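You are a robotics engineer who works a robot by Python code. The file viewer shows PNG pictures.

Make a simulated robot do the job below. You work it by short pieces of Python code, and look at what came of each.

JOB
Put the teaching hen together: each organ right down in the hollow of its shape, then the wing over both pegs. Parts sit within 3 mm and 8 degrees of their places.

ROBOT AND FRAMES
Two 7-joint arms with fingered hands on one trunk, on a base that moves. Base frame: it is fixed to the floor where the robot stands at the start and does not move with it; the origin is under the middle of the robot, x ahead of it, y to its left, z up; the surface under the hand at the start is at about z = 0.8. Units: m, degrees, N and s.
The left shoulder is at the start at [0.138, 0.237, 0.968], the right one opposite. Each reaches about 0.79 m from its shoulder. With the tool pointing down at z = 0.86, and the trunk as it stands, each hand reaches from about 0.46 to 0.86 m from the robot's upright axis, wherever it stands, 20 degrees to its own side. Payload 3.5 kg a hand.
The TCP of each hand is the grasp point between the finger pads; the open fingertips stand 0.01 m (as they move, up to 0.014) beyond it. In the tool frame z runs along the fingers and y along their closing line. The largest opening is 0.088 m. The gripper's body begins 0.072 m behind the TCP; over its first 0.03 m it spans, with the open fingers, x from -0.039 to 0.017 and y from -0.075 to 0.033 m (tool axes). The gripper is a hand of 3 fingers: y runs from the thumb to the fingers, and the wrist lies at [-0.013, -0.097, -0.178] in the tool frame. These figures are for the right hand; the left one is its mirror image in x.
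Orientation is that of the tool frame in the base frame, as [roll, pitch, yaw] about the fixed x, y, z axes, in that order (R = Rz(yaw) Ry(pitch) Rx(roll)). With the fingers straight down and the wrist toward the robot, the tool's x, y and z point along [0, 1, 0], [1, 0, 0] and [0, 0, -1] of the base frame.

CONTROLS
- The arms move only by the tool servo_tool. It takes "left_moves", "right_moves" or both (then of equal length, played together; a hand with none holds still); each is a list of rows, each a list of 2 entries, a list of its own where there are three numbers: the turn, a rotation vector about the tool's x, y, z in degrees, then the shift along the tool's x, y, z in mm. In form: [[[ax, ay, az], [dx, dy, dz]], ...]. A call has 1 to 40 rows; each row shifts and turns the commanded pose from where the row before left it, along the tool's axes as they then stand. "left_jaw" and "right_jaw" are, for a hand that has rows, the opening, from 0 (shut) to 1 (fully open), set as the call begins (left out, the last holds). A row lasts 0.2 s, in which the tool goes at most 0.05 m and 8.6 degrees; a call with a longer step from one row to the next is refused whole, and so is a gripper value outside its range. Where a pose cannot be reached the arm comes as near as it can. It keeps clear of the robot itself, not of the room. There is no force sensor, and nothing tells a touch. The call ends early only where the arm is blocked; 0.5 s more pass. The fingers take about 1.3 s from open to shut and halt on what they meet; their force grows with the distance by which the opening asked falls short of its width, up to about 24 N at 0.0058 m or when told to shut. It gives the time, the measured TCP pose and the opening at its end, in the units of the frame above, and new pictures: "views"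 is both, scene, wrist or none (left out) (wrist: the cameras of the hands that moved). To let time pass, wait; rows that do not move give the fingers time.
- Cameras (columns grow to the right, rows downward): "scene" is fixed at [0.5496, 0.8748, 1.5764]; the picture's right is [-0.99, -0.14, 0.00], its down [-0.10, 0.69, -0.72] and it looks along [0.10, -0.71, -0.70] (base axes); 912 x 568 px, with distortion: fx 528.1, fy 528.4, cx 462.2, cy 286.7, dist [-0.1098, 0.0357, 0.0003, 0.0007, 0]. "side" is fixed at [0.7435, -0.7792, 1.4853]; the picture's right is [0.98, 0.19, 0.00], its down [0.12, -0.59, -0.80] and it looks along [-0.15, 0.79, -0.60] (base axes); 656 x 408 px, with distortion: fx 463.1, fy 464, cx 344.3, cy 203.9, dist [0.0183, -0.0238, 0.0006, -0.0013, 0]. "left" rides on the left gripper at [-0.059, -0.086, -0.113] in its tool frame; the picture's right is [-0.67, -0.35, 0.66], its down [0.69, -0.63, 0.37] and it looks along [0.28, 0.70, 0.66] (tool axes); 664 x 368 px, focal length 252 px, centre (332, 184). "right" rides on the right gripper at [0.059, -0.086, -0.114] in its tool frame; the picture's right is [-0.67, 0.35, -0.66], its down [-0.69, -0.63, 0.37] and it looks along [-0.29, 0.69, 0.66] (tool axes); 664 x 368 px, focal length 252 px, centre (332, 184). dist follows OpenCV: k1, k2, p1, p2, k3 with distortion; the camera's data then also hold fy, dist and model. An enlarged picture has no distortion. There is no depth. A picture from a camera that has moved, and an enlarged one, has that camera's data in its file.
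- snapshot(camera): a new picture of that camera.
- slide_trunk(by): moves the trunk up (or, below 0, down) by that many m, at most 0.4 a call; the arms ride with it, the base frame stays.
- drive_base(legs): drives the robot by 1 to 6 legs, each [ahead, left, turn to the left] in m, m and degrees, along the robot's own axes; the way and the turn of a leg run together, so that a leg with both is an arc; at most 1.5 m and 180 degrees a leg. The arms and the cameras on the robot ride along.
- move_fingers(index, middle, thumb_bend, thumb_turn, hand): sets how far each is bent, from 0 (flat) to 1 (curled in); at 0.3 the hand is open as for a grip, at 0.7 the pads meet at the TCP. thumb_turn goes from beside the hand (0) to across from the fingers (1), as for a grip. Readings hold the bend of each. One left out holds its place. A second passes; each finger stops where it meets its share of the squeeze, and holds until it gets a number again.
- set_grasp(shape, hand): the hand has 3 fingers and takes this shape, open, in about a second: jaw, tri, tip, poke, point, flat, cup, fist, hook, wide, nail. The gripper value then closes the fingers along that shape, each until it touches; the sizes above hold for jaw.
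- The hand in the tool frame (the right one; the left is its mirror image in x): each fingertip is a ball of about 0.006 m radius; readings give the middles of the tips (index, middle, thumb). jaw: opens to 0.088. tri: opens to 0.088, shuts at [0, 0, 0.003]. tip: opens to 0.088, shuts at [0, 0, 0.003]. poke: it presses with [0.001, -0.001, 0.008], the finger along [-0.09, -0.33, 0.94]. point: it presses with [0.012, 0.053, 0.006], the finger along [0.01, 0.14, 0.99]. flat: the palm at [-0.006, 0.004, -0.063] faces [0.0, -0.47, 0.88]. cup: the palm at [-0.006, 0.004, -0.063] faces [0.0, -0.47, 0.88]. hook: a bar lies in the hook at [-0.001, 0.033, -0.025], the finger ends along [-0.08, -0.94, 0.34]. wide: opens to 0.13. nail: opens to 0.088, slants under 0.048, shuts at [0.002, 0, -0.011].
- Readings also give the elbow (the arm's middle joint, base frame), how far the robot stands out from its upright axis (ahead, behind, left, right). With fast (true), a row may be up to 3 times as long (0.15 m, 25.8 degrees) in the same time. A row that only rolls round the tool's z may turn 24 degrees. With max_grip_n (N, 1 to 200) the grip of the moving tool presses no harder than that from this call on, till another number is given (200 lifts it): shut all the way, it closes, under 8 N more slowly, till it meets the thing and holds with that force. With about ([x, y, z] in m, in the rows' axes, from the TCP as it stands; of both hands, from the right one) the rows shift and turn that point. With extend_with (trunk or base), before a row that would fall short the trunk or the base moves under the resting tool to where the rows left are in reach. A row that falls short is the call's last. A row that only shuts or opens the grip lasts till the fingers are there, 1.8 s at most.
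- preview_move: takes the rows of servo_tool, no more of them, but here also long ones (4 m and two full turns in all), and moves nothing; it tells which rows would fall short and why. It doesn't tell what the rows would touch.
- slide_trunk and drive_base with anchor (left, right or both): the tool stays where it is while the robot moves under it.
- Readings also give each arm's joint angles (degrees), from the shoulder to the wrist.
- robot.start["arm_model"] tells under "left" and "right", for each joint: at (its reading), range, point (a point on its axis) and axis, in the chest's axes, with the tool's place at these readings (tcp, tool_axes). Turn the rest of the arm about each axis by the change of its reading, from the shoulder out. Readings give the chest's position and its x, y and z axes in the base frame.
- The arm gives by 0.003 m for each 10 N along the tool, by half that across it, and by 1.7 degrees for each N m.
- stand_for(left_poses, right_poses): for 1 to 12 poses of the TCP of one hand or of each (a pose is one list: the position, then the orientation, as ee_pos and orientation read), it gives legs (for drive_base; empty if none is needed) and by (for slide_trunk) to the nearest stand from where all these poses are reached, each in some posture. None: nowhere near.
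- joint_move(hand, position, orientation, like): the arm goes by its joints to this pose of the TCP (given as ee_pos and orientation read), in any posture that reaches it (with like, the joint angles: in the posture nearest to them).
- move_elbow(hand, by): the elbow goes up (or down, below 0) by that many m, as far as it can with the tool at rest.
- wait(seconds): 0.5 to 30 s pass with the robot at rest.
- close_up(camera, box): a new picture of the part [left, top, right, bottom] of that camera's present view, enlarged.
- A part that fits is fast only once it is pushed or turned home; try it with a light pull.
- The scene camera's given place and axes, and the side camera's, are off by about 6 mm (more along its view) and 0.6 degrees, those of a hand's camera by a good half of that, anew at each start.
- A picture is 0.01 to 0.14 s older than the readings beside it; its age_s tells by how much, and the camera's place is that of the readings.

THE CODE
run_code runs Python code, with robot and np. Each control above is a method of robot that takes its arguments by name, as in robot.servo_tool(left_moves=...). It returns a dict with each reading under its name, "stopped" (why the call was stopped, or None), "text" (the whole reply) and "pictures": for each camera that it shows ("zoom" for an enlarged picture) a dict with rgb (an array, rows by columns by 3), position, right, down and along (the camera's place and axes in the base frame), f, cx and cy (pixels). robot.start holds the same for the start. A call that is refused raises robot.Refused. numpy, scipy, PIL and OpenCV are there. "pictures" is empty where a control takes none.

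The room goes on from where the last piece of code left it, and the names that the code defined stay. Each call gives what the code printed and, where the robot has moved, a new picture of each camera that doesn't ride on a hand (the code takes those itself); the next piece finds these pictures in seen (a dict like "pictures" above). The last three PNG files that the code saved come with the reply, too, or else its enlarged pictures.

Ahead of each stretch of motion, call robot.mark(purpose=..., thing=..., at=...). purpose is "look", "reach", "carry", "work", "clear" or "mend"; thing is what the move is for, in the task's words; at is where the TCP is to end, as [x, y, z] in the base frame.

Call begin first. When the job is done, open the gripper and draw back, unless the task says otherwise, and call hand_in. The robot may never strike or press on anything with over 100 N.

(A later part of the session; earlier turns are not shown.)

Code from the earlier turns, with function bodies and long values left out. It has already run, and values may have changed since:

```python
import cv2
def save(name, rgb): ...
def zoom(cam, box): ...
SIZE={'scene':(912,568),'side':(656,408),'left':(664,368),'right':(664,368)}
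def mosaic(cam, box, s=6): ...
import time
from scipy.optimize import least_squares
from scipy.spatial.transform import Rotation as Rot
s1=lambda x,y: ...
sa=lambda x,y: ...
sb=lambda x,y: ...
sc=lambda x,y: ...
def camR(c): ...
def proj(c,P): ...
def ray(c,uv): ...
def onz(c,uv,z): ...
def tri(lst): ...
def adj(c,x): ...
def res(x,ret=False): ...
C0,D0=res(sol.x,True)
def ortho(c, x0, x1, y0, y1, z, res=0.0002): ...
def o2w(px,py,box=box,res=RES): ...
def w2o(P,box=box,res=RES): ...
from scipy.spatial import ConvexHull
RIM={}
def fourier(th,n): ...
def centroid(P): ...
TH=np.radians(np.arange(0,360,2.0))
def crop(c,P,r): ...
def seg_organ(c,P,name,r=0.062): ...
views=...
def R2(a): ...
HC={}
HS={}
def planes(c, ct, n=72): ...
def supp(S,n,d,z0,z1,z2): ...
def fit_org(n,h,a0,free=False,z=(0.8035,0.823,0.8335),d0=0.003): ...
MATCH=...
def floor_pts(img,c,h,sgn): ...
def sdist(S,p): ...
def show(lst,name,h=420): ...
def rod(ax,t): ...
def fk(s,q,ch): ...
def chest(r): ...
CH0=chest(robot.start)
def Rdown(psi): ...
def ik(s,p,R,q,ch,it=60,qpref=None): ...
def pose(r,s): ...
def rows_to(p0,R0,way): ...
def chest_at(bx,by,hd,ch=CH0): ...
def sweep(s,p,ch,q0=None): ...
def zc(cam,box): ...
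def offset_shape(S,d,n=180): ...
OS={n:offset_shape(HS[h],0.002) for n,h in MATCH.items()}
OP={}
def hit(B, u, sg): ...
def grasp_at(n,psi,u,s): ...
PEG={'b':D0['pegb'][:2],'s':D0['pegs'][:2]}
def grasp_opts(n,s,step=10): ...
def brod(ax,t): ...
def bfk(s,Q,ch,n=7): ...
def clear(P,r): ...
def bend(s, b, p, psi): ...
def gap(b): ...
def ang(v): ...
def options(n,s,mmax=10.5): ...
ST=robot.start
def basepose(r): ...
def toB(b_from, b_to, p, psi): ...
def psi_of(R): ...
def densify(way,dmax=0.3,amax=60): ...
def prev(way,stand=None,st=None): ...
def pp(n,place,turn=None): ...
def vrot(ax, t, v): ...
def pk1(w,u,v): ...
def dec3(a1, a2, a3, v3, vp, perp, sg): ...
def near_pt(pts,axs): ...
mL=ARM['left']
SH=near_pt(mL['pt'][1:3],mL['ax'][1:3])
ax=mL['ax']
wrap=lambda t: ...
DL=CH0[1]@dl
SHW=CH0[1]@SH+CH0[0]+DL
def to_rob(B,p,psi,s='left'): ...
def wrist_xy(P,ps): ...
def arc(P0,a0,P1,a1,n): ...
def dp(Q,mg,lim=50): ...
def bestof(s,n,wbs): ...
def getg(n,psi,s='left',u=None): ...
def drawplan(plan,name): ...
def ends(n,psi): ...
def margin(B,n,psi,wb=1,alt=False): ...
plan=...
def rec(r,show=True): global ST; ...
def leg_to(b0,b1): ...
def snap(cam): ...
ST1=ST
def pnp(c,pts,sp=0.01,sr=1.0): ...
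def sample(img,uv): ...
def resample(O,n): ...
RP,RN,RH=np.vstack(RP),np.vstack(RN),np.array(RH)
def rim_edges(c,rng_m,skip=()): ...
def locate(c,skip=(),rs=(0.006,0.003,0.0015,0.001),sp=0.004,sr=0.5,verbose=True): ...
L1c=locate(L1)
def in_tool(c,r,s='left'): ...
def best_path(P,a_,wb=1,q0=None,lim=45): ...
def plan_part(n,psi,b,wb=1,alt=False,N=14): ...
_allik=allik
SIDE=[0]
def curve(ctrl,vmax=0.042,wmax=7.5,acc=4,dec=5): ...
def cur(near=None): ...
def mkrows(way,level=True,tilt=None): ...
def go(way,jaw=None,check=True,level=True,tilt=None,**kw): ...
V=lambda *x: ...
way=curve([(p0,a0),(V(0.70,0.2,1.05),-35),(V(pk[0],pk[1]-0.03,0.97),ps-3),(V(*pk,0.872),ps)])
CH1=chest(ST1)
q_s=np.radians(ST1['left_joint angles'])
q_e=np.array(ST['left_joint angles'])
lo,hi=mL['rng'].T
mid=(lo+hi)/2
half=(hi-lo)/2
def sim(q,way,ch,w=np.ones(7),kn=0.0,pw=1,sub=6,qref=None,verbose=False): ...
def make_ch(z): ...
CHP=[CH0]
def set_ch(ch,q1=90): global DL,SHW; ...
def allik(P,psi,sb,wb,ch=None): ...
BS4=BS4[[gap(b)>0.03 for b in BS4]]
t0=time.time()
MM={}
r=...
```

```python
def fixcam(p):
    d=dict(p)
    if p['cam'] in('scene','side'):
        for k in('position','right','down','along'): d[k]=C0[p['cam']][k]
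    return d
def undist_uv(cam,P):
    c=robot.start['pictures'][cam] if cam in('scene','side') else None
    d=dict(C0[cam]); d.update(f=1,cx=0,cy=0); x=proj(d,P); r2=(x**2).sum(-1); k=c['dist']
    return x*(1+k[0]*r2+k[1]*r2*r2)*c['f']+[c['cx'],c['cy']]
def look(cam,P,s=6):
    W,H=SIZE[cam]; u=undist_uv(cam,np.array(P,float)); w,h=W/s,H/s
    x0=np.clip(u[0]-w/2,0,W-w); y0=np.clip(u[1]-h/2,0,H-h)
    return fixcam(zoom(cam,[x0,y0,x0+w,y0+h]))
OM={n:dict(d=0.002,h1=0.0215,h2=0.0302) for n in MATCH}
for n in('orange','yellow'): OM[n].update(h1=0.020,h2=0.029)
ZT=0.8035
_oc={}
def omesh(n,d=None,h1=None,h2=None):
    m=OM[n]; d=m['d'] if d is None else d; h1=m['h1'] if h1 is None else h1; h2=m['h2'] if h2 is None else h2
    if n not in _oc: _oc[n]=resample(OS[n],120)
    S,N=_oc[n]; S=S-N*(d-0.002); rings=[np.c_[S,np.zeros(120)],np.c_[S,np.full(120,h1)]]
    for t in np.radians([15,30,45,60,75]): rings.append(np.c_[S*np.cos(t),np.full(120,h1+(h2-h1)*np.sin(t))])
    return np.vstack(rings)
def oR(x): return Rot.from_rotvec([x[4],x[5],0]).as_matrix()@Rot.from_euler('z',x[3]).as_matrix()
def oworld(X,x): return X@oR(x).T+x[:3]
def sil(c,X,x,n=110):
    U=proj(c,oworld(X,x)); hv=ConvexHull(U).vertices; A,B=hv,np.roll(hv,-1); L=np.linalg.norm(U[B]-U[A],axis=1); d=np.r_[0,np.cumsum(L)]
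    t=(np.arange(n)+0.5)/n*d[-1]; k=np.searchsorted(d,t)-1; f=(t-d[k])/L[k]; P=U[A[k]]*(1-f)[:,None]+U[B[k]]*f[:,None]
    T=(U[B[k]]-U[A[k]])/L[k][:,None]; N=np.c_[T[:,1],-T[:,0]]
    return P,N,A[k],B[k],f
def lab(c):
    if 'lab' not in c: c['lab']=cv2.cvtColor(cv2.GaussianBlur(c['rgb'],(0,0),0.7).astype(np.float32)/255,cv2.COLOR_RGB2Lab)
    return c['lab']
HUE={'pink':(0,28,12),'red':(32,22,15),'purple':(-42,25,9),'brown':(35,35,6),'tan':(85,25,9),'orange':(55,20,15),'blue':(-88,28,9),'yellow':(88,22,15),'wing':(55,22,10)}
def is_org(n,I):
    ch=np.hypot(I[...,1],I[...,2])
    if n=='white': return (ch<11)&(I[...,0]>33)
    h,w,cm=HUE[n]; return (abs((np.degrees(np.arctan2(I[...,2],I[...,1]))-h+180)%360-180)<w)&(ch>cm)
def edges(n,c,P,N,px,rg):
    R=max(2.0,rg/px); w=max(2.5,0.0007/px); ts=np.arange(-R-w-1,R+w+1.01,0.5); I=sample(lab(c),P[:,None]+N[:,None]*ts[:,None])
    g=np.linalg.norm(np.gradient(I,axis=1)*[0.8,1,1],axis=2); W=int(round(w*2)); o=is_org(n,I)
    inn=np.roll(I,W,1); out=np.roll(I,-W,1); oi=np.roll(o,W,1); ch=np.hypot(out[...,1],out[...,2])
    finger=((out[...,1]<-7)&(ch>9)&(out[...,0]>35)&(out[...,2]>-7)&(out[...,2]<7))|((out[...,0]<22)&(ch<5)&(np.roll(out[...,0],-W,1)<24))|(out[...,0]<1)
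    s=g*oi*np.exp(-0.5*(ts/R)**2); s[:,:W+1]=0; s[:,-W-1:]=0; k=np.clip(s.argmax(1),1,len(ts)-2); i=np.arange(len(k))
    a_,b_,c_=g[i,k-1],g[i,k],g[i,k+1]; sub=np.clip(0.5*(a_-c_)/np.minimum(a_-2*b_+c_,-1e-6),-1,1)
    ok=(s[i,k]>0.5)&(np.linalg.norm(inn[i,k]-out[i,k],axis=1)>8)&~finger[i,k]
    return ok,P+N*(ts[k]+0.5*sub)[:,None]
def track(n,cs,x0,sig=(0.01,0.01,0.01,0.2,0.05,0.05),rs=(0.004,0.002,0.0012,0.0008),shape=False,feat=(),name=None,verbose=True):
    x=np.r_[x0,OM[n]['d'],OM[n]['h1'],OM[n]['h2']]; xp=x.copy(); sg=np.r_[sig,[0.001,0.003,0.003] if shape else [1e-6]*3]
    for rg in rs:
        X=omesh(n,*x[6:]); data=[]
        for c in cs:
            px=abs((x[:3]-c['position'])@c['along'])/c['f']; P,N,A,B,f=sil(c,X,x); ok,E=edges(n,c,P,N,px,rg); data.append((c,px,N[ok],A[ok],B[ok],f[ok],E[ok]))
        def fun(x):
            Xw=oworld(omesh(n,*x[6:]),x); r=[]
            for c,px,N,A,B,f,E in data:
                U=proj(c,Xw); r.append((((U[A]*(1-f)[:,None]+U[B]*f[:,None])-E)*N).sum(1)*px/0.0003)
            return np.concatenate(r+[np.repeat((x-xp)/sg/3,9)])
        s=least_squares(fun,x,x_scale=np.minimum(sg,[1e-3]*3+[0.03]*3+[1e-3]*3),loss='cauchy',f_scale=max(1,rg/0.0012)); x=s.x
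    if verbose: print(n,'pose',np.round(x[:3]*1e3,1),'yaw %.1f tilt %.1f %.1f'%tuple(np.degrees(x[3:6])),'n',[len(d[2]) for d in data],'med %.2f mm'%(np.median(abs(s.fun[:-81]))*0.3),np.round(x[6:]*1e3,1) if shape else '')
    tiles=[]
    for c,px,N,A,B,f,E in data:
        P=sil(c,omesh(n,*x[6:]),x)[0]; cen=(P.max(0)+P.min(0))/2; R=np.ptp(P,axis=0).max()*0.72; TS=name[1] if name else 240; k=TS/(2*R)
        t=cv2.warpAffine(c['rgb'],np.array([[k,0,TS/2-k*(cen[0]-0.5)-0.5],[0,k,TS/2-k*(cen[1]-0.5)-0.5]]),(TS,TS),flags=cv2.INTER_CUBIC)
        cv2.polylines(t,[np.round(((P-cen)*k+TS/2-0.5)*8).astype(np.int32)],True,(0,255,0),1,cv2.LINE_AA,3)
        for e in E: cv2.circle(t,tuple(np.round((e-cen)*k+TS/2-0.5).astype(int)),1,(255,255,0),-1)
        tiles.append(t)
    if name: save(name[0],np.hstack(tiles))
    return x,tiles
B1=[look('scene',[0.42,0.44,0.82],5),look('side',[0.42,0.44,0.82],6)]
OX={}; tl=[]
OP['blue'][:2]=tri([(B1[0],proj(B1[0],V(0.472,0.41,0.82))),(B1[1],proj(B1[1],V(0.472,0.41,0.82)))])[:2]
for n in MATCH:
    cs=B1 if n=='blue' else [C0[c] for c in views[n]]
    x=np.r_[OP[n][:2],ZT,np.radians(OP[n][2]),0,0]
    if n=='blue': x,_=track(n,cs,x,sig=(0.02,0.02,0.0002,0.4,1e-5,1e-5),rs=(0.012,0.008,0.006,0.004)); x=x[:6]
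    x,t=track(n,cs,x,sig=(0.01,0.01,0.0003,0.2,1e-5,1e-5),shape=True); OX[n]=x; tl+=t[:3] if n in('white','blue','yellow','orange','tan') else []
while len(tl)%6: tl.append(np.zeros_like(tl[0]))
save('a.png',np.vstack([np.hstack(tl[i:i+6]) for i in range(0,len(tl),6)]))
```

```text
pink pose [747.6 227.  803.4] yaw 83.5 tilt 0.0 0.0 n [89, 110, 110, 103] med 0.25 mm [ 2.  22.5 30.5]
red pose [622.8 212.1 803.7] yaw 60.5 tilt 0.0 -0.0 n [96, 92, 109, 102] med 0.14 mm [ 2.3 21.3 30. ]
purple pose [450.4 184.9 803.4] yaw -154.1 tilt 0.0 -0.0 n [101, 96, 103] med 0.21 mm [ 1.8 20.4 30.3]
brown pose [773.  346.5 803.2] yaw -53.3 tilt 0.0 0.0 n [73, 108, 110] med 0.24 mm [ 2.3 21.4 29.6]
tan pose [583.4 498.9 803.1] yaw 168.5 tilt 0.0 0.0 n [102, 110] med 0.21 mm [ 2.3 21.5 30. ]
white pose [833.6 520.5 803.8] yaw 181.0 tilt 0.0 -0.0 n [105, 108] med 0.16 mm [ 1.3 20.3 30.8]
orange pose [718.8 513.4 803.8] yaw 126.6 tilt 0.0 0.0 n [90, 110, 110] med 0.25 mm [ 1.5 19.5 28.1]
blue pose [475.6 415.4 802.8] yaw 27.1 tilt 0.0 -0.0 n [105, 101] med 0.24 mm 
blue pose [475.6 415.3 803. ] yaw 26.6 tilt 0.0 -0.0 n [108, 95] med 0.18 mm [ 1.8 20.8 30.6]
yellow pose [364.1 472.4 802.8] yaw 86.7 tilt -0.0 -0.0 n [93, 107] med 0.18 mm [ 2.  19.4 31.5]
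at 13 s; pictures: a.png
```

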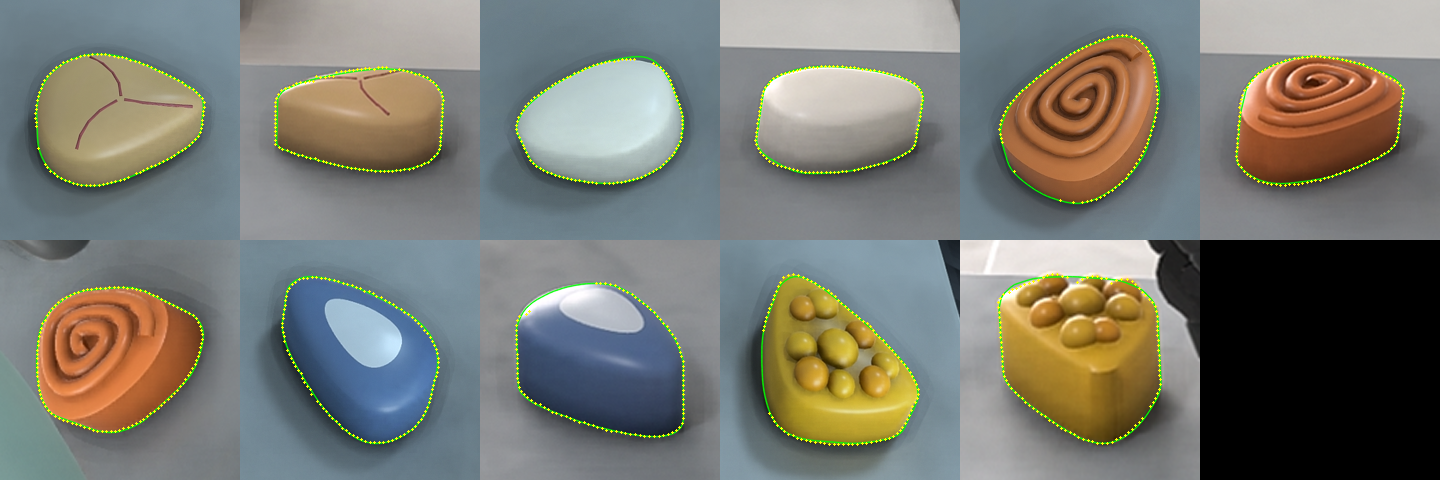

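```python
cs=[C0['side'],C0['scene'],locate(C0['right'],sp=0.002,sr=0.2),L1c]
pts={h:[] for h in HS}
for c in cs:
    P,N,E=rim_edges(c,0.0015); Q=onz(c,E,0.841)
    for p,q in zip(P,Q): pts[RH[np.linalg.norm(RP-p,axis=1).argmin()]].append(q[:2])
for h in HS:
    Pn=np.array(pts[h])-HC[h]; Po=RIM[h]-HC[h]; q=np.vstack([Pn,Po]); w=np.r_[np.ones(len(Pn)),np.full(len(Po),0.3)]
    th=np.arctan2(q[:,1],q[:,0]); r_=np.hypot(*q.T); Fm=fourier(th,9)
    w0=np.linalg.lstsq(Fm,1/r_,rcond=None)[0]
    s=least_squares(lambda v: np.r_[(1/(Fm@v)-r_)*1000*w, v[1:]*np.repeat(np.arange(1,10),2)**2*0.004],w0,loss='cauchy',f_scale=0.15)
    rr=1/(fourier(TH,9)@s.x); O=np.stack([rr*np.cos(TH),rr*np.sin(TH)],-1); print(h,len(Pn),'change %.2f..%.2f'%(sdist(HS[h],O).min()*1e3,sdist(HS[h],O).max()*1e3),end=' | '); HS[h]=O[ConvexHull(O).vertices]
RP=np.vstack([np.c_[resample(HS[h]+HC[h],70)[0],np.full(70,0.841)] for h in HS]); RN=np.vstack([np.c_[resample(HS[h]+HC[h],70)[1],np.zeros(70)] for h in HS])
OS={n:offset_shape(HS[h],0.002) for n,h in MATCH.items()}; OB={n:offset_shape(HS[h],-0.004,360) for n,h in MATCH.items()}; _oc.clear(); print()
for n in MATCH:
    cs=B1 if n=='blue' else [C0[c] for c in views[n]]
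    x0=OX[n][:6].copy(); x0[2]=ZT
    x,t=track(n,cs,x0,sig=(0.01,0.01,0.0003,0.2,1e-5,1e-5),shape=True,rs=(0.0012,0.0008)); OX[n]=x; OP[n]=np.r_[x[:2],np.degrees(x[3])]
for n in MATCH: OM[n].update(d=OX[n][6],h1=OX[n][7],h2=OX[n][8])
def ch_rob(r):
    b=basepose(r); Rz=Rot.from_euler('z',-b[2],degrees=True).as_matrix(); c=chest(r); return Rz@(c[0]-np.r_[b[:2],0]),Rz@c[1]
set_ch(ch_rob(ST)); print(CHP[0],SHW)
BS5=np.array([[x,y,h] for x in np.arange(0.04,0.2,0.02) for y in np.arange(0.08,0.36,0.04) for h in range(-95,-44,10)]); BS5=BS5[[gap(b)>0.03 for b in BS5]]
for wb in(1,-1):
    MG={n:np.maximum(margin(BS5,n,p,wb),margin(BS5,n,p,wb,True) if n in('white','tan','purple') else -99) for n,p in plan[:2]}
    v=np.minimum(MG['orange'],MG['white'])
    for i in np.argsort(-v)[:4]: print(wb,BS5[i],round(gap(BS5[i]),3),' '.join('%s:%d'%(n,MG[n][i]) for n in MG))
for stand in[(0.1,0.2,-70),(0.11,0.24,-80)]:
    print(stand,gap(np.array(stand)),'\n',prev(pp('orange',-130),stand),'\n',prev(pp('white',-75),stand),'\n',prev(pp('orange',-130)+pp('white',-75),stand))
```

```text
locate right 179 pts, med 0.26 mm shift [-1.17  2.   -0.22] rot [-0.2  -0.08 -0.14]
H1 72 change -0.48..0.09 | H2 79 change -0.19..0.25 | H3 90 change -0.21..0.13 | H4 72 change -0.56..0.09 | H5 101 change -0.33..0.14 | H6 102 change -0.32..0.16 | H7 76 change -0.27..1.41 | H8 100 change -1.56..0.38 | H9 71 change -0.23..0.30 | 
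pink pose [747.7 227.  803.4] yaw 83.4 tilt 0.0 0.0 n [93, 110, 110, 107] med 0.27 mm [ 2.  22.5 30.5]
red pose [622.7 212.  803.7] yaw 60.5 tilt 0.0 -0.0 n [95, 93, 109, 104] med 0.14 mm [ 2.3 21.5 29.7]
purple pose [450.5 185.  803.3] yaw -154.3 tilt 0.0 -0.0 n [100, 95, 101] med 0.19 mm [ 1.8 21.  30.1]
brown pose [772.9 346.5 803.2] yaw -53.4 tilt 0.0 0.0 n [72, 107, 110] med 0.25 mm [ 2.3 21.3 29.6]
tan pose [583.5 498.7 803.4] yaw 168.5 tilt 0.0 0.0 n [106, 110] med 0.20 mm [ 1.9 19.  31.7]
white pose [833.8 520.5 803.7] yaw 181.4 tilt 0.0 -0.0 n [107, 107] med 0.15 mm [ 1.3 20.7 30.7]
orange pose [719.  513.5 803.4] yaw 126.3 tilt 0.0 0.0 n [89, 110, 110] med 0.17 mm [ 1.9 21.1 26.5]
blue pose [475.7 415.3 802.9] yaw 26.7 tilt 0.0 -0.0 n [108, 94] med 0.15 mm [ 1.8 20.9 30.5]
yellow pose [364.1 472.3 802.8] yaw 86.4 tilt -0.0 -0.0 n [92, 108] med 0.21 mm [ 2.  19.3 31.5]
(array([-0.0059,  0.0036,  1.1973]), array([[ 0.996 , -0.0028,  0.0892],
       [ 0.0027,  1.    ,  0.0019],
       [-0.0892, -0.0016,  0.996 ]])) [0.0506 0.2376 1.2113]
1 [  0.12   0.28 -85.  ] 0.037 orange:20 white:23
1 [  0.12   0.24 -75.  ] 0.039 orange:20 white:22
1 [  0.12   0.2  -75.  ] 0.044 orange:22 white:17
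1 [  0.12   0.24 -85.  ] 0.043 orange:22 white:16
-1 [  0.12   0.24 -75.  ] 0.039 orange:19 white:17
-1 [  0.12   0.2  -75.  ] 0.044 orange:20 white:16
-1 [  0.12   0.28 -85.  ] 0.037 orange:17 white:16
-1 [  0.12   0.16 -65.  ] 0.03 orange:22 white:15
(0.1, 0.2, -70) 0.05513655905582937 
 ok 
 ok 
 ok
(0.11, 0.24, -80) 0.05854719109649531 
 ok 
 ok 
 ok
at 13 s; pictures: scene, side
```

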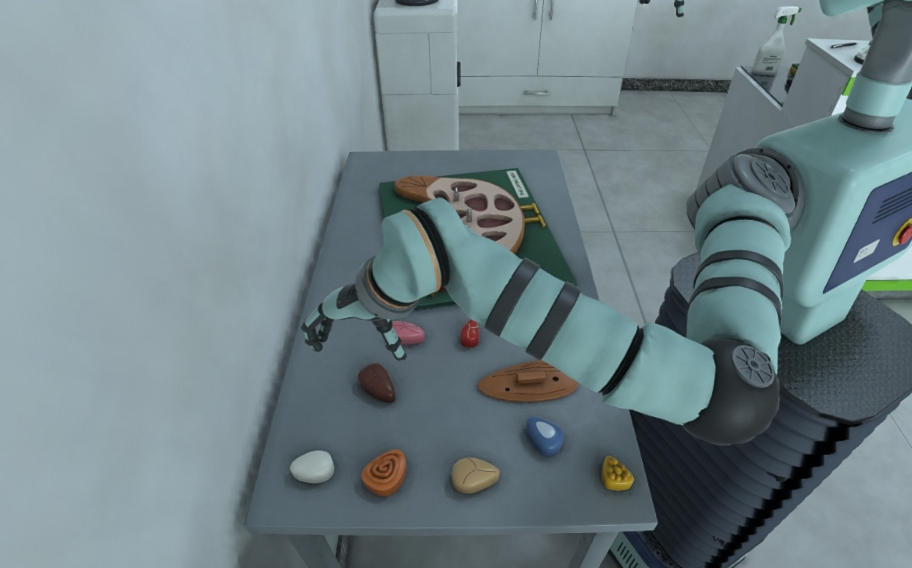

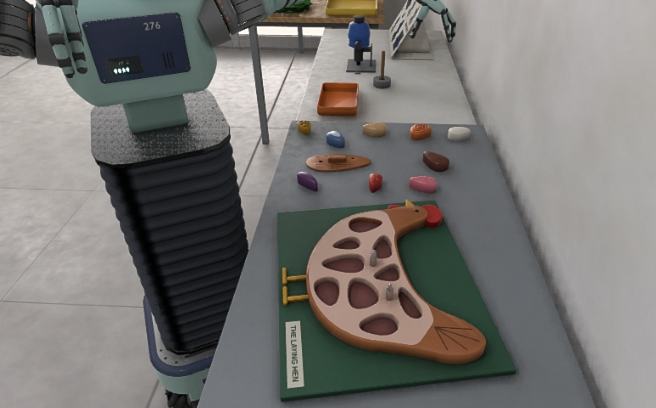

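```python
pk,pl,t=ends('orange',-130); ps=-130+t
robot.mark(purpose='reach',thing='orange organ (gut)',at=[*pk,0.826])
r=rec(robot.drive_base(legs=[leg_to(basepose(ST),(0.11,0.225,-75))])); print(gap(basepose(ST)))
def elbow_low(way):
    set_ch(ch_rob(ST)); b=basepose(ST)[None]; out=[]
    for p,a_ in way:
        P,aa=to_rob(b,p,a_); Q,mg,E=_allik(P-DL,aa,1,1,CHP[0]); out.append(E[...,2].min())
    return round(min(out),3)
p0,a0=cur()
way=curve([(p0,a0),(V(0.78,0.42,1.05),(a0+ps)/2),(V(pk[0],pk[1],0.96),ps),(V(*pk,0.872),ps)])
print(prev([way[-1]]+pp('orange',-130)+pp('white',-75)), elbow_low(way))
if not r['stopped'] and elbow_low(way)>0.91: r=go(way)
```

```text
t 14.9 stopped None | L [0.8345, 0.3028, 1.1025] [-179.7, 0.0, 64.6] w 0.0879 | q [-66.7, 58.9, 80.4, 99.6, 105.0, -82.3, 39.3] elbow [0.5202, 0.5143, 1.2109] | base [0.1081, 0.2239, -74.9]
0.05233814110033563
ok 0.934
12 rows to [0.7212 0.5174 0.872 ] -3.7
t 18.3 stopped None | L [0.7191, 0.5201, 0.8747] [-179.9, 0.1, 86.1] w 0.0879 | q [-38.1, 9.6, 86.8, 101.8, 76.9, -85.1, 12.6] elbow [0.3491, 0.481, 0.9852] | base [0.108, 0.2239, -74.9]
   ["left joints allow a turn about the tool's z of: [240.0, -180.0]"]
at 18 s; pictures: scene, side
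```

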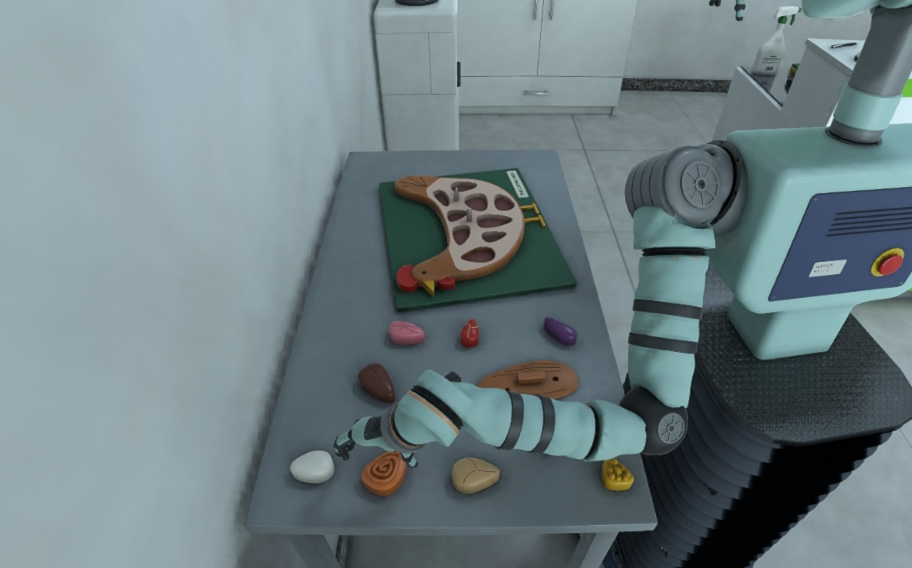

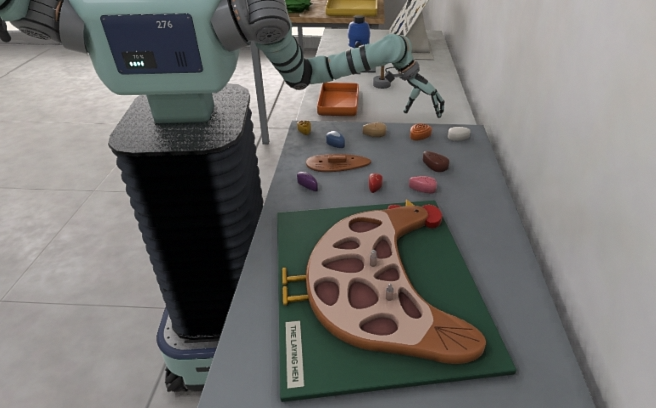

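```python
def tips(r=None,s='left'):
    r=r or ST; p,R=pose(r,s); return np.array(r[s+'_fingertips'])@R.T+p
def drawtips(c,T,rad=0.006,col=(255,0,0),img=None):
    im=c['rgb'].copy() if img is None else img
    for t in T:
        u=proj(c,t)-0.5; rr=rad*c['f']/((t-c['position'])@c['along']); cv2.circle(im,tuple(np.round(u*8).astype(int)),int(rr*8),col,1,cv2.LINE_AA,3)
    return im
p,R=pose(ST,'left'); T=tips(); print(T)
cS=look('scene',p-[0,0,0.01]); cD=look('side',p-[0,0,0.01]); cW=zoom('left',[290,100,590,368]); ST2=ST
save('a.png',drawtips(cS,T)); save('b.png',cv2.resize(drawtips(cD,T)[60:340,130:530],None,fx=2,fy=2,interpolation=cv2.INTER_CUBIC)); save('c.png',drawtips(cW,T))
```

```text
[[0.7675 0.512  0.8727]
 [0.7699 0.5247 0.8717]
 [0.6692 0.5241 0.874 ]]
at 18 s; pictures: a.png, b.png, c.png
```

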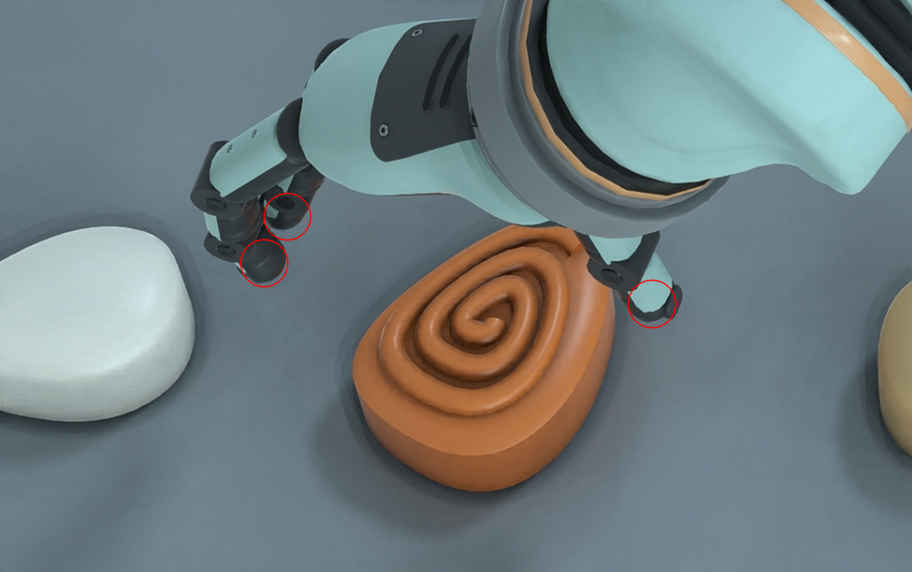

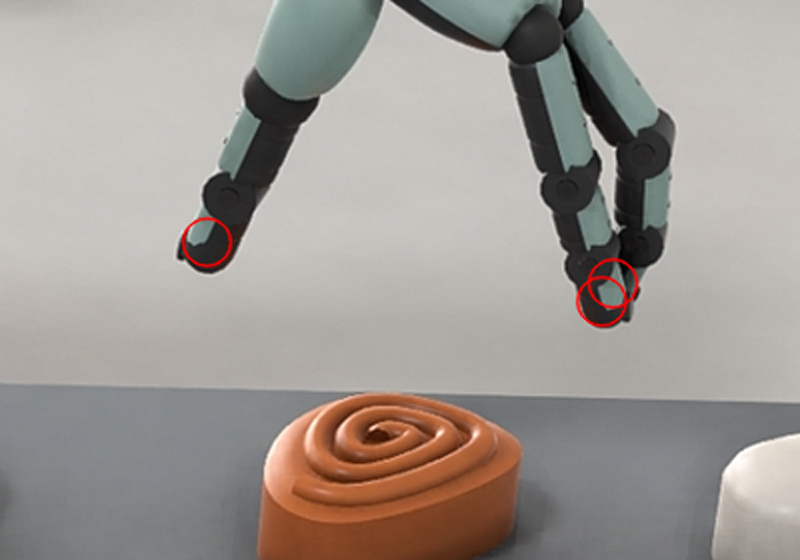

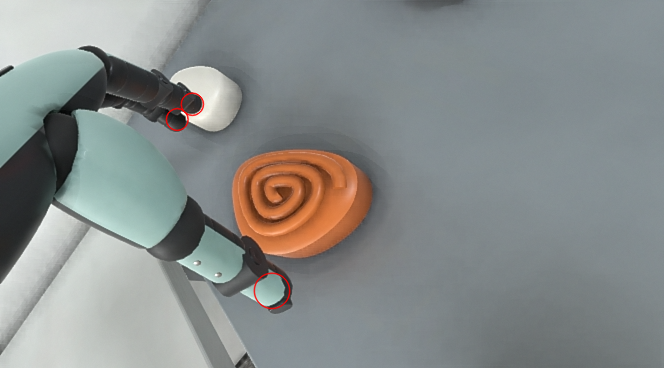

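```python
MAPOFF=V(0,-0.001,0)   # map = readings + MAPOFF
def line(p1,a1=None,vmax=0.02,wmax=6,acc=2,dec=3):
    p0,a0=cur(a1); return curve([(p0,a0),(np.array(p1,float),a0 if a1 is None else a1)],vmax,wmax,acc,dec)
r=go(line(V(*pk,0.8275)-MAPOFF,ps),jaw=0.078/0.088)
print(ST['left_fingertips'],tips())
```

```text
4 rows to [0.7212 0.5184 0.8275] -3.7
t 19.7 stopped None | L [0.7208, 0.5175, 0.8282] [179.9, 0.1, 86.4] w 0.0784 | q [-34.3, 7.8, 85.1, 96.9, 71.6, -78.4, 6.4] elbow [0.3502, 0.465, 0.9709] | base [0.108, 0.2239, -74.9]
   ["left joints allow a turn about the tool's z of: [240.0, -170.0]"]
[[-0.0052, 0.0448, 0.0044], [0.0091, 0.0452, 0.0029], [-0.0004, -0.0449, 0.0021]] [[0.7652 0.5095 0.8239]
 [0.7665 0.5237 0.8254]
 [0.676  0.5199 0.826 ]]
at 20 s; pictures: scene, side
```

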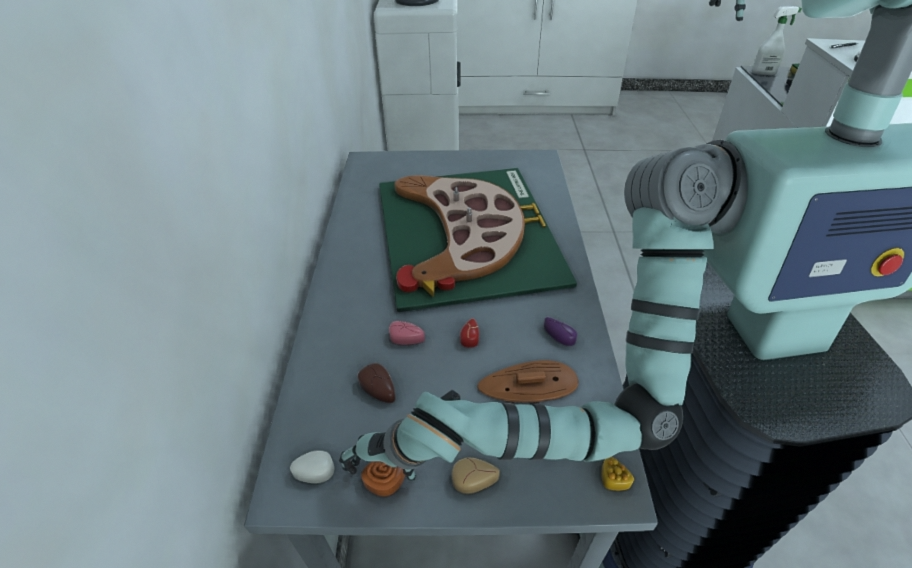

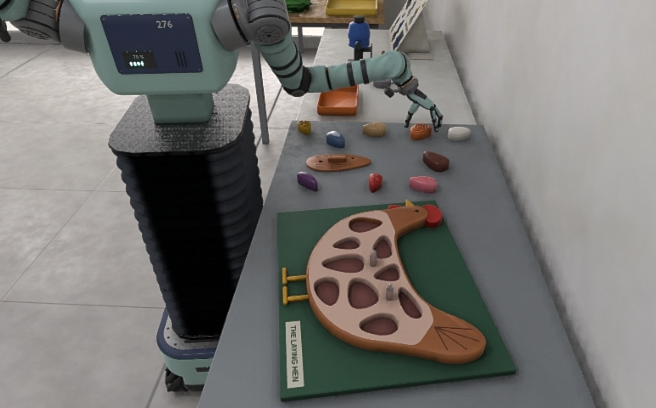

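```python
r=rec(robot.servo_tool(left_moves=[[[0,0,0],[0,0,2.8]]]))
def grip(n=10,jaw=0.0):
    return rec(robot.servo_tool(left_moves=[[[0,0,0],[0,0,0]]],left_jaw=jaw,max_grip_n=n))
r=grip(10); print(ST['left_fingertips'],tips(),ST['left_bend'])
def views3(P,wbox=(270,130,500,368)):
    return [look('scene',P),look('side',P),zoom('left',wbox)]
def panel(cs,P,T=None,name='a.png',TS=480,rad=0.065):
    tl=[]
    for c in cs:
        im=drawtips(c,T) if T is not None else c['rgb']; u=proj(c,P); R=rad*c['f']/((P-c['position'])@c['along']); k=TS/(2*R)
        tl.append(cv2.warpAffine(im,np.array([[k,0,TS/2-k*u[0]],[0,k,TS/2-k*u[1]]]),(TS,TS),flags=cv2.INTER_CUBIC))
    save(name,np.hstack(tl))
p,R=pose(ST,'left'); G=views3(p); panel(G,p+[0,0,0.005],tips()+MAPOFF)
xg,_=track('orange',G[:2],OX['orange'][:6],sig=(0.005,0.005,0.001,0.1,0.01,0.01)); STg=ST
```

```text
t 20.3 stopped None | L [0.7204, 0.517, 0.8254] [180.0, 0.2, 86.7] w 0.0784 | q [-34.1, 7.7, 85.0, 96.6, 71.3, -78.0, 6.0] elbow [0.3494, 0.4637, 0.9682] | base [0.108, 0.2239, -74.9]
   ["left joints allow a turn about the tool's z of: [240.0, -170.0]"]
t 21.6 stopped None | L [0.7204, 0.5171, 0.8254] [180.0, 0.2, 86.7] w 0.0583 | q [-34.1, 7.7, 85.0, 96.6, 71.3, -78.0, 6.0] elbow [0.3494, 0.4637, 0.9682] | base [0.108, 0.2239, -74.9]
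   ["left joints allow a turn about the tool's z of: [240.0, -170.0]"]
[[-0.0049, 0.0328, 0.0027], [0.0083, 0.0369, 0.0029], [-0.0001, -0.0368, 0.0017]] [[0.7529 0.5103 0.8227]
 [0.7577 0.5233 0.8225]
 [0.6837 0.5191 0.8237]] [0.47, 0.42, 0.43, 0.99]
orange pose [718.3 514.  803.2] yaw 126.4 tilt 0.4 -0.3 n [22, 95] med 0.12 mm
at 22 s; pictures: scene, side, a.png
```

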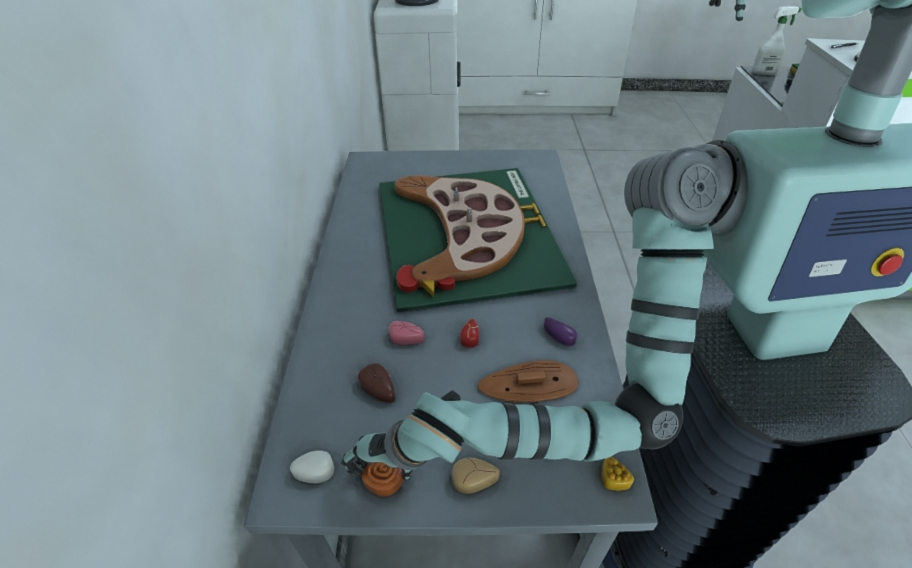

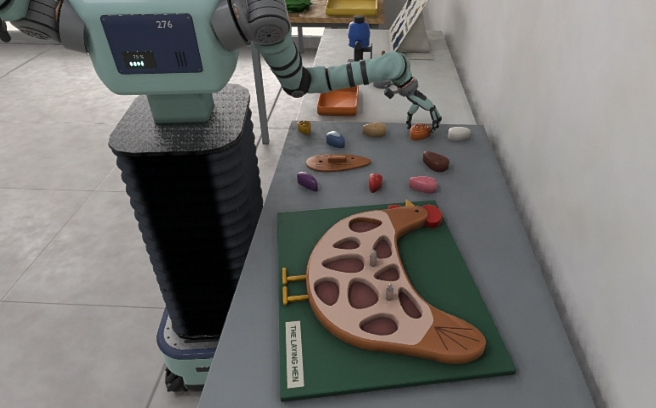

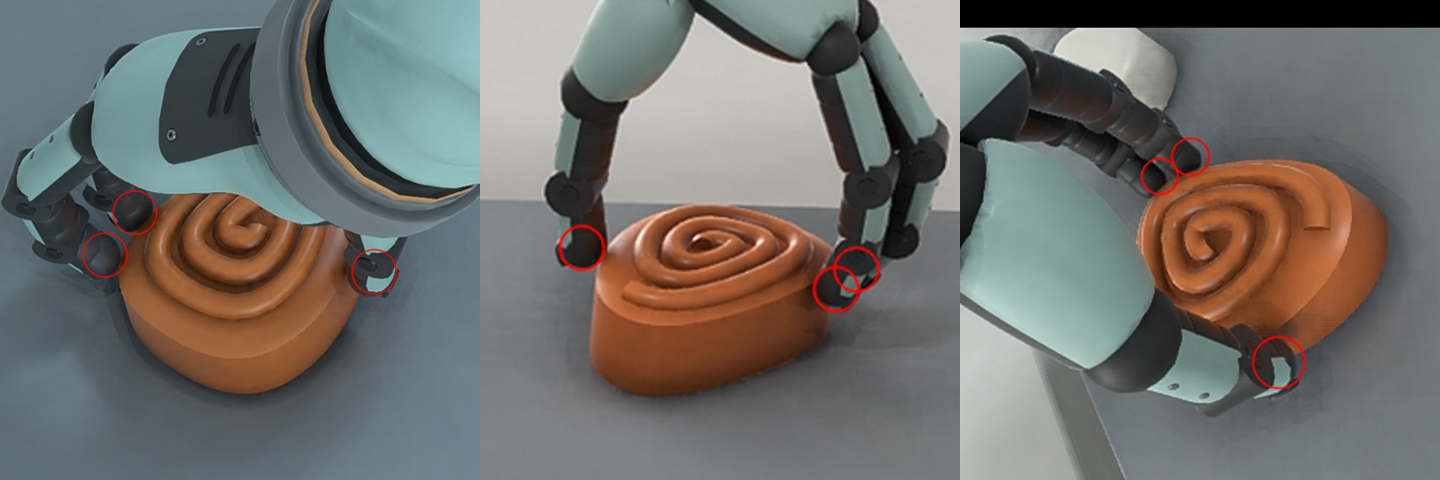

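```python
def inhand(x,r):
    p,R=pose(r,'left'); return R.T@(x[:3]-(p+MAPOFF)),R.T@oR(x)
def x_from(IH,r=None):
    p,R=pose(r or ST,'left'); Ro=R@IH[1]; yaw=np.arctan2(Ro[1,0]-Ro[0,1],Ro[0,0]+Ro[1,1]); tl=Rot.from_matrix(Ro@Rot.from_euler('z',-yaw).as_matrix()).as_rotvec()
    return np.r_[p+MAPOFF+R@IH[0],yaw,tl[:2]]
def place_pose(n,IH,zbase,near):
    Rt=IH[1].T; a_=psi_of(Rt); a_+=360*round((near-a_)/360); return np.r_[HC[MATCH[n]],zbase]-Rdown(a_)@IH[0]-MAPOFF,a_
IH=inhand(xg,ST); print(IH[0],place_pose('orange',IH,0.847,-130))
robot.mark(purpose='carry',thing='orange organ (gut)',at=place_pose('orange',IH,0.828,-130)[0].tolist())
p0,a0=cur(); r=go(line(p0+[0,0,0.035],vmax=0.018,dec=1),level=False)
p,R=pose(ST,'left'); G=views3(p); panel(G,p,tips()+MAPOFF)
print(x_from(IH)); x1,_=track('orange',G[:2],x_from(IH),sig=(0.005,0.005,0.005,0.1,0.05,0.05)); print(ST['left_fingertips'])
```

```text
[-0.0022 -0.002   0.0222] (array([ 0.656 , -0.1938,  0.8692]), np.float64(-129.66733676279955))
3 rows to [0.7204 0.5171 0.8604] -3.3
t 22.6 stopped None | L [0.7213, 0.5173, 0.8604] [180.0, 0.1, 86.7] w 0.0555 | q [-37.5, 9.1, 85.2, 100.7, 74.8, -82.3, 11.7] elbow [0.3486, 0.4757, 0.9812] | base [0.108, 0.2239, -74.9]
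   ["left joints allow a turn about the tool's z of: [240.0, -180.0]"]
[ 0.7192  0.5142  0.8382  2.2055  0.009  -0.006 ]
orange pose [719.2 514.3 837.1] yaw 126.7 tilt 1.4 -1.1 n [55, 100] med 0.13 mm 
[[-0.0065, 0.0308, 0.003], [0.0091, 0.0364, 0.0033], [-0.0006, -0.0348, 0.0031]]
at 23 s; pictures: scene, side, a.png
```

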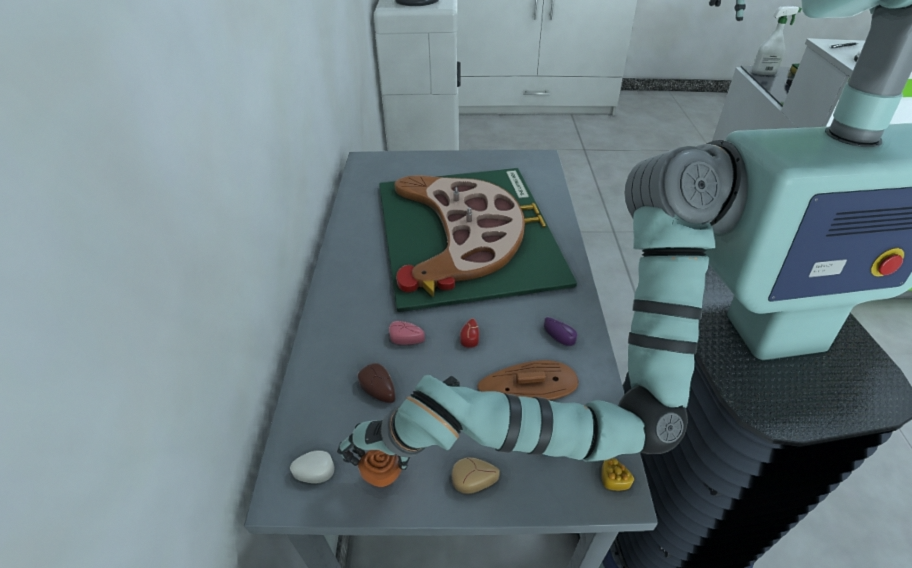

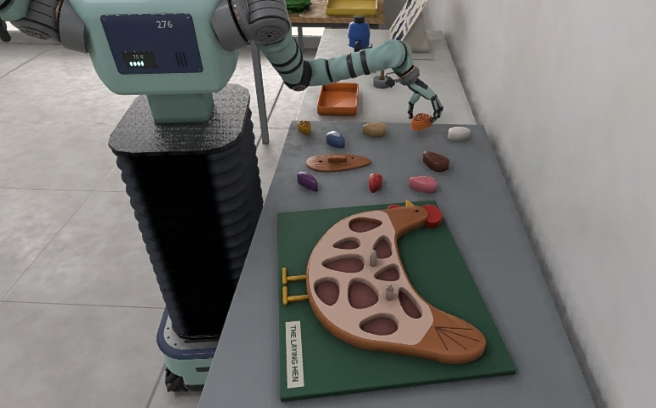

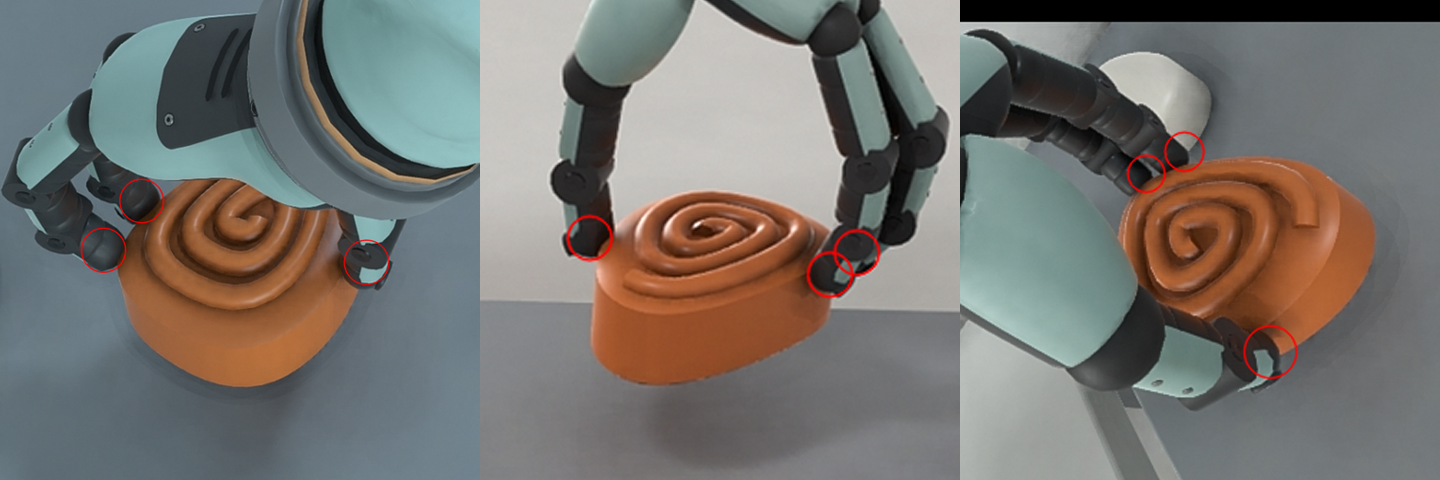

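```python
r=rec(robot.wait(seconds=1.0)); print(ST['left_fingertips'],ST['left_bend'])
cD=look('side',p); x2,_=track('orange',[cD],x1[:6],sig=(0.005,0.0003,0.005,0.1,0.05,0.05))
x2b,_=track('orange',[G[1]],x1[:6],sig=(0.005,0.0003,0.005,0.1,0.05,0.05))
```

```text
t 23.6 stopped None | L [0.7213, 0.5176, 0.8599] [180.0, 0.2, 86.7] w 0.0555 | q [-37.5, 9.1, 85.2, 100.6, 74.8, -82.2, 11.6] elbow [0.3486, 0.4757, 0.9812] | base [0.108, 0.2239, -74.9]
[[-0.0065, 0.0308, 0.003], [0.0091, 0.0364, 0.0033], [-0.0006, -0.0348, 0.0031]] [0.48, 0.43, 0.44, 0.99]
orange pose [718.6 514.4 837.5] yaw 126.7 tilt 1.5 -0.9 n [100] med 0.11 mm 
orange pose [719.2 514.4 837.1] yaw 126.6 tilt 1.5 -1.1 n [99] med 0.11 mm
at 24 s; pictures: scene, side, 172_zoom.png
```

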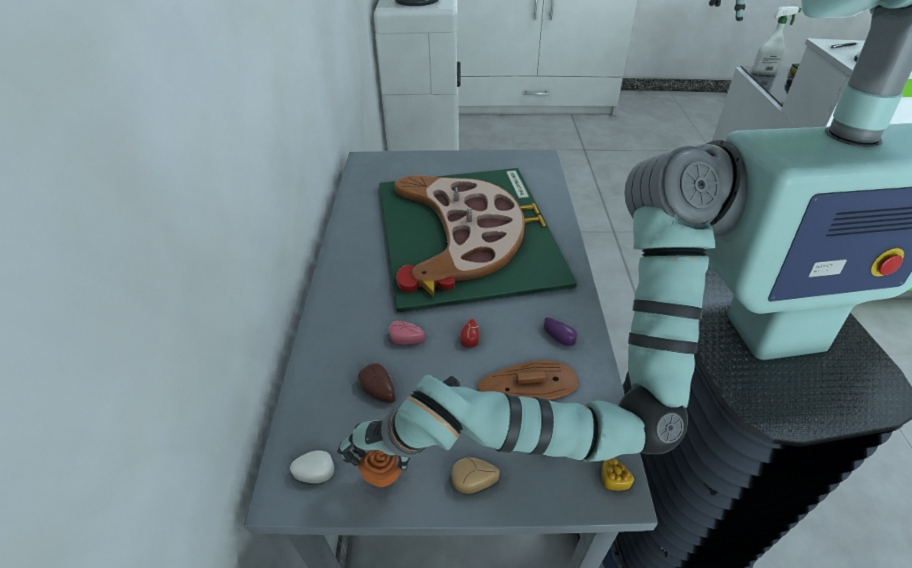

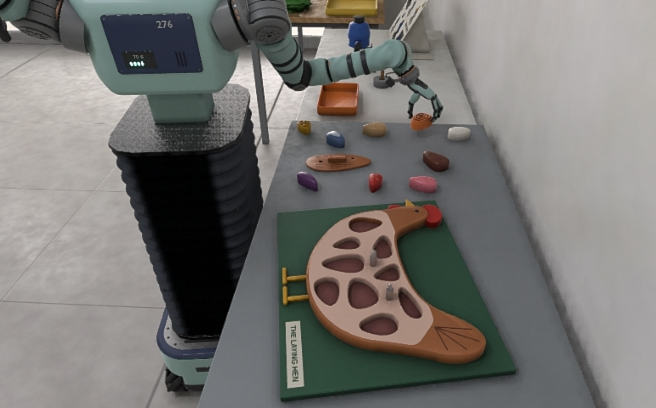

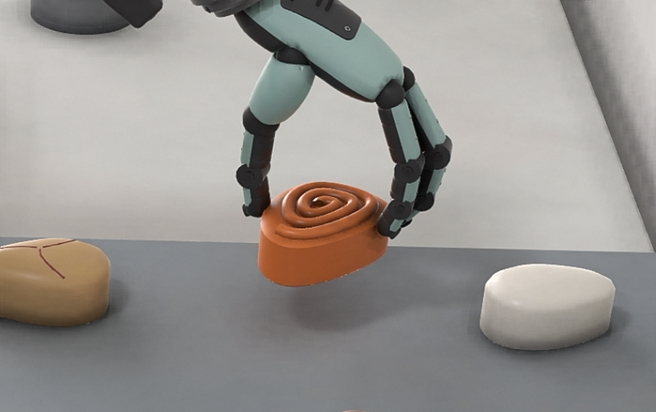

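```python
IH=inhand(x1,ST); print(IH[0],np.degrees(x1[4:6]))
IH0=(IH[0],IH[1])
def carry_way(p1,a1,zc=0.935,bulge=0.04,vmax=0.036,wmax=7.0,a0=None):
    p0,a0_=cur(a0); m=(p0+p1)/2
    up=V(p0[0],p0[1],zc); dn=V(p1[0],p1[1],zc)
    ctrl=[(p0,a0_),(up,a0_+(a1-a0_)*0.02),(V(m[0]+bulge,m[1],zc+0.02),(a0_+a1)/2),(dn+[0,0,0.012],a1),(dn-[0,0,0.01],a1),(p1,a1)]
    return curve(ctrl,vmax,wmax,acc=4,dec=6)
p1,a1=place_pose('orange',IH,0.8485,-130)
way=carry_way(p1,a1)
def clearance(n,IH,way,placed=()):
    X=omesh(n)[:120]; worst=9
    for p,a_ in way:
        W=(X@IH[1].T+IH[0])@Rdown(a_).T+p
        for pg in PEG.values():
            d=np.linalg.norm(W[:,:2]-pg,axis=1).min()-0.0065; inside=sdist(W[ConvexHull(W[:,:2]).vertices,:2],pg[None])[0]<0
            worst=min(worst,max(-1 if inside else d,W[:,2].min()-0.8755))
    return round(worst*1e3,1)
print(len(way),elbow_low(way),clearance('orange',IH,way)); print(np.round([np.r_[p,a_] for p,a_ in way[::3]],3))
r=go(way)
```

```text
[-0.0023 -0.002   0.0228] [ 1.4266 -1.1146]
27 0.924 13.6
[[   0.721    0.517    0.869   -3.732]
 [   0.722    0.46     0.918  -14.984]
 [   0.721    0.358    0.939  -33.065]
 [   0.718    0.254    0.947  -51.146]
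 [   0.711    0.15     0.95   -69.241]
 [   0.7      0.046    0.95   -87.418]
 [   0.683   -0.057    0.948 -105.631]
 [   0.663   -0.159    0.939 -123.767]
 [   0.656   -0.194    0.889 -129.99 ]]
27 rows to [ 0.6561 -0.1939  0.8713] -130.0
t 29.9 stopped None | L [0.6546, -0.1946, 0.8671] [-179.5, 0.3, -40.0] w 0.056 | q [39.0, 40.2, 6.7, 56.0, 97.8, -103.0, -36.5] elbow [0.569, 0.1127, 1.0301] | base [0.108, 0.2239, -74.9]
   ["left joints allow a turn about the tool's z of: [30.0, -190.0]"]
at 30 s; pictures: scene, side
```

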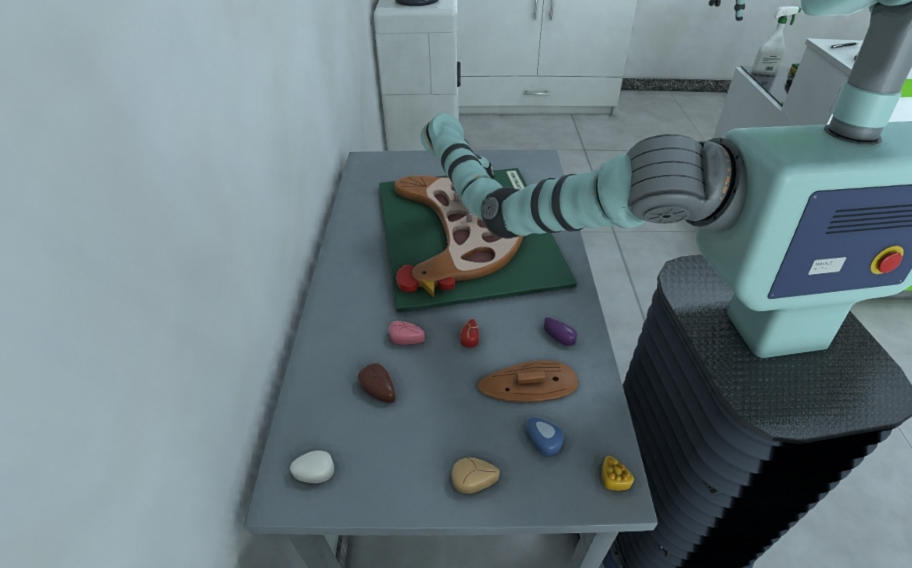

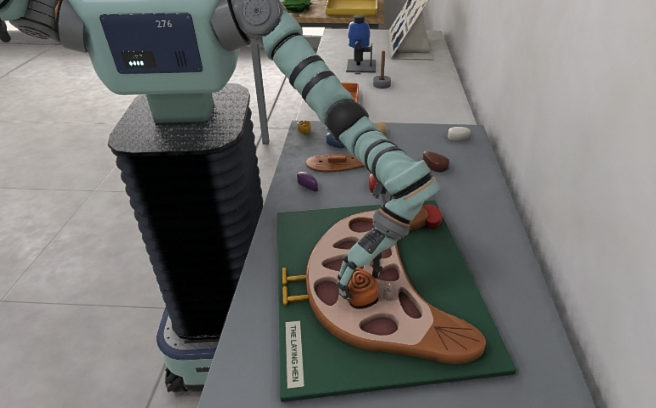

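```python
p,R=pose(ST,'left')
cD=look('side',np.r_[HC['H7'],0.85]); cW=mosaic('left',[250,40,600,368],s=2.6)
cWl=locate(cW); cDl=locate(cD,sp=0.0005,sr=0.05)
print(in_tool(cWl,ST)[0])
xp=x_from(IH); print(xp[:3],np.degrees(xp[3:]),HC['H7'])
x3,_=track('orange',[cD,cWl],xp,sig=(0.005,0.005,0.005,0.1,0.05,0.05),name=('b.png',500))
def drawrims(c):
    im=c['rgb'].copy()
    for h in HS:
        O=np.c_[HS[h]+HC[h],np.full(len(HS[h]),0.841)]
        if ((O-c['position'])@c['along']).min()>0.02: cv2.polylines(im,[np.round((proj(c,O)-0.5)*8).astype(np.int32)],True,(0,255,255),1,cv2.LINE_AA,3)
    return im
save('a.png',drawrims(cWl))
```

```text
locate left 39 pts, med 0.11 mm shift [ 2.55  5.96 -0.51] rot [-1.27  0.06 -0.56]
locate side 97 pts, med 0.08 mm shift [-0.06  0.08  0.05] rot [-0.01  0.01 -0.  ]
[-0.0623 -0.0911 -0.1142]
[ 0.6541 -0.1924  0.8443] [-0.0134 -1.299  -0.7223] [ 0.6556 -0.1919]
orange pose [ 654.4 -191.4  844.8] yaw 0.6 tilt -2.4 -0.7 n [75, 49] med 0.12 mm
at 30 s; pictures: b.png, a.png
```

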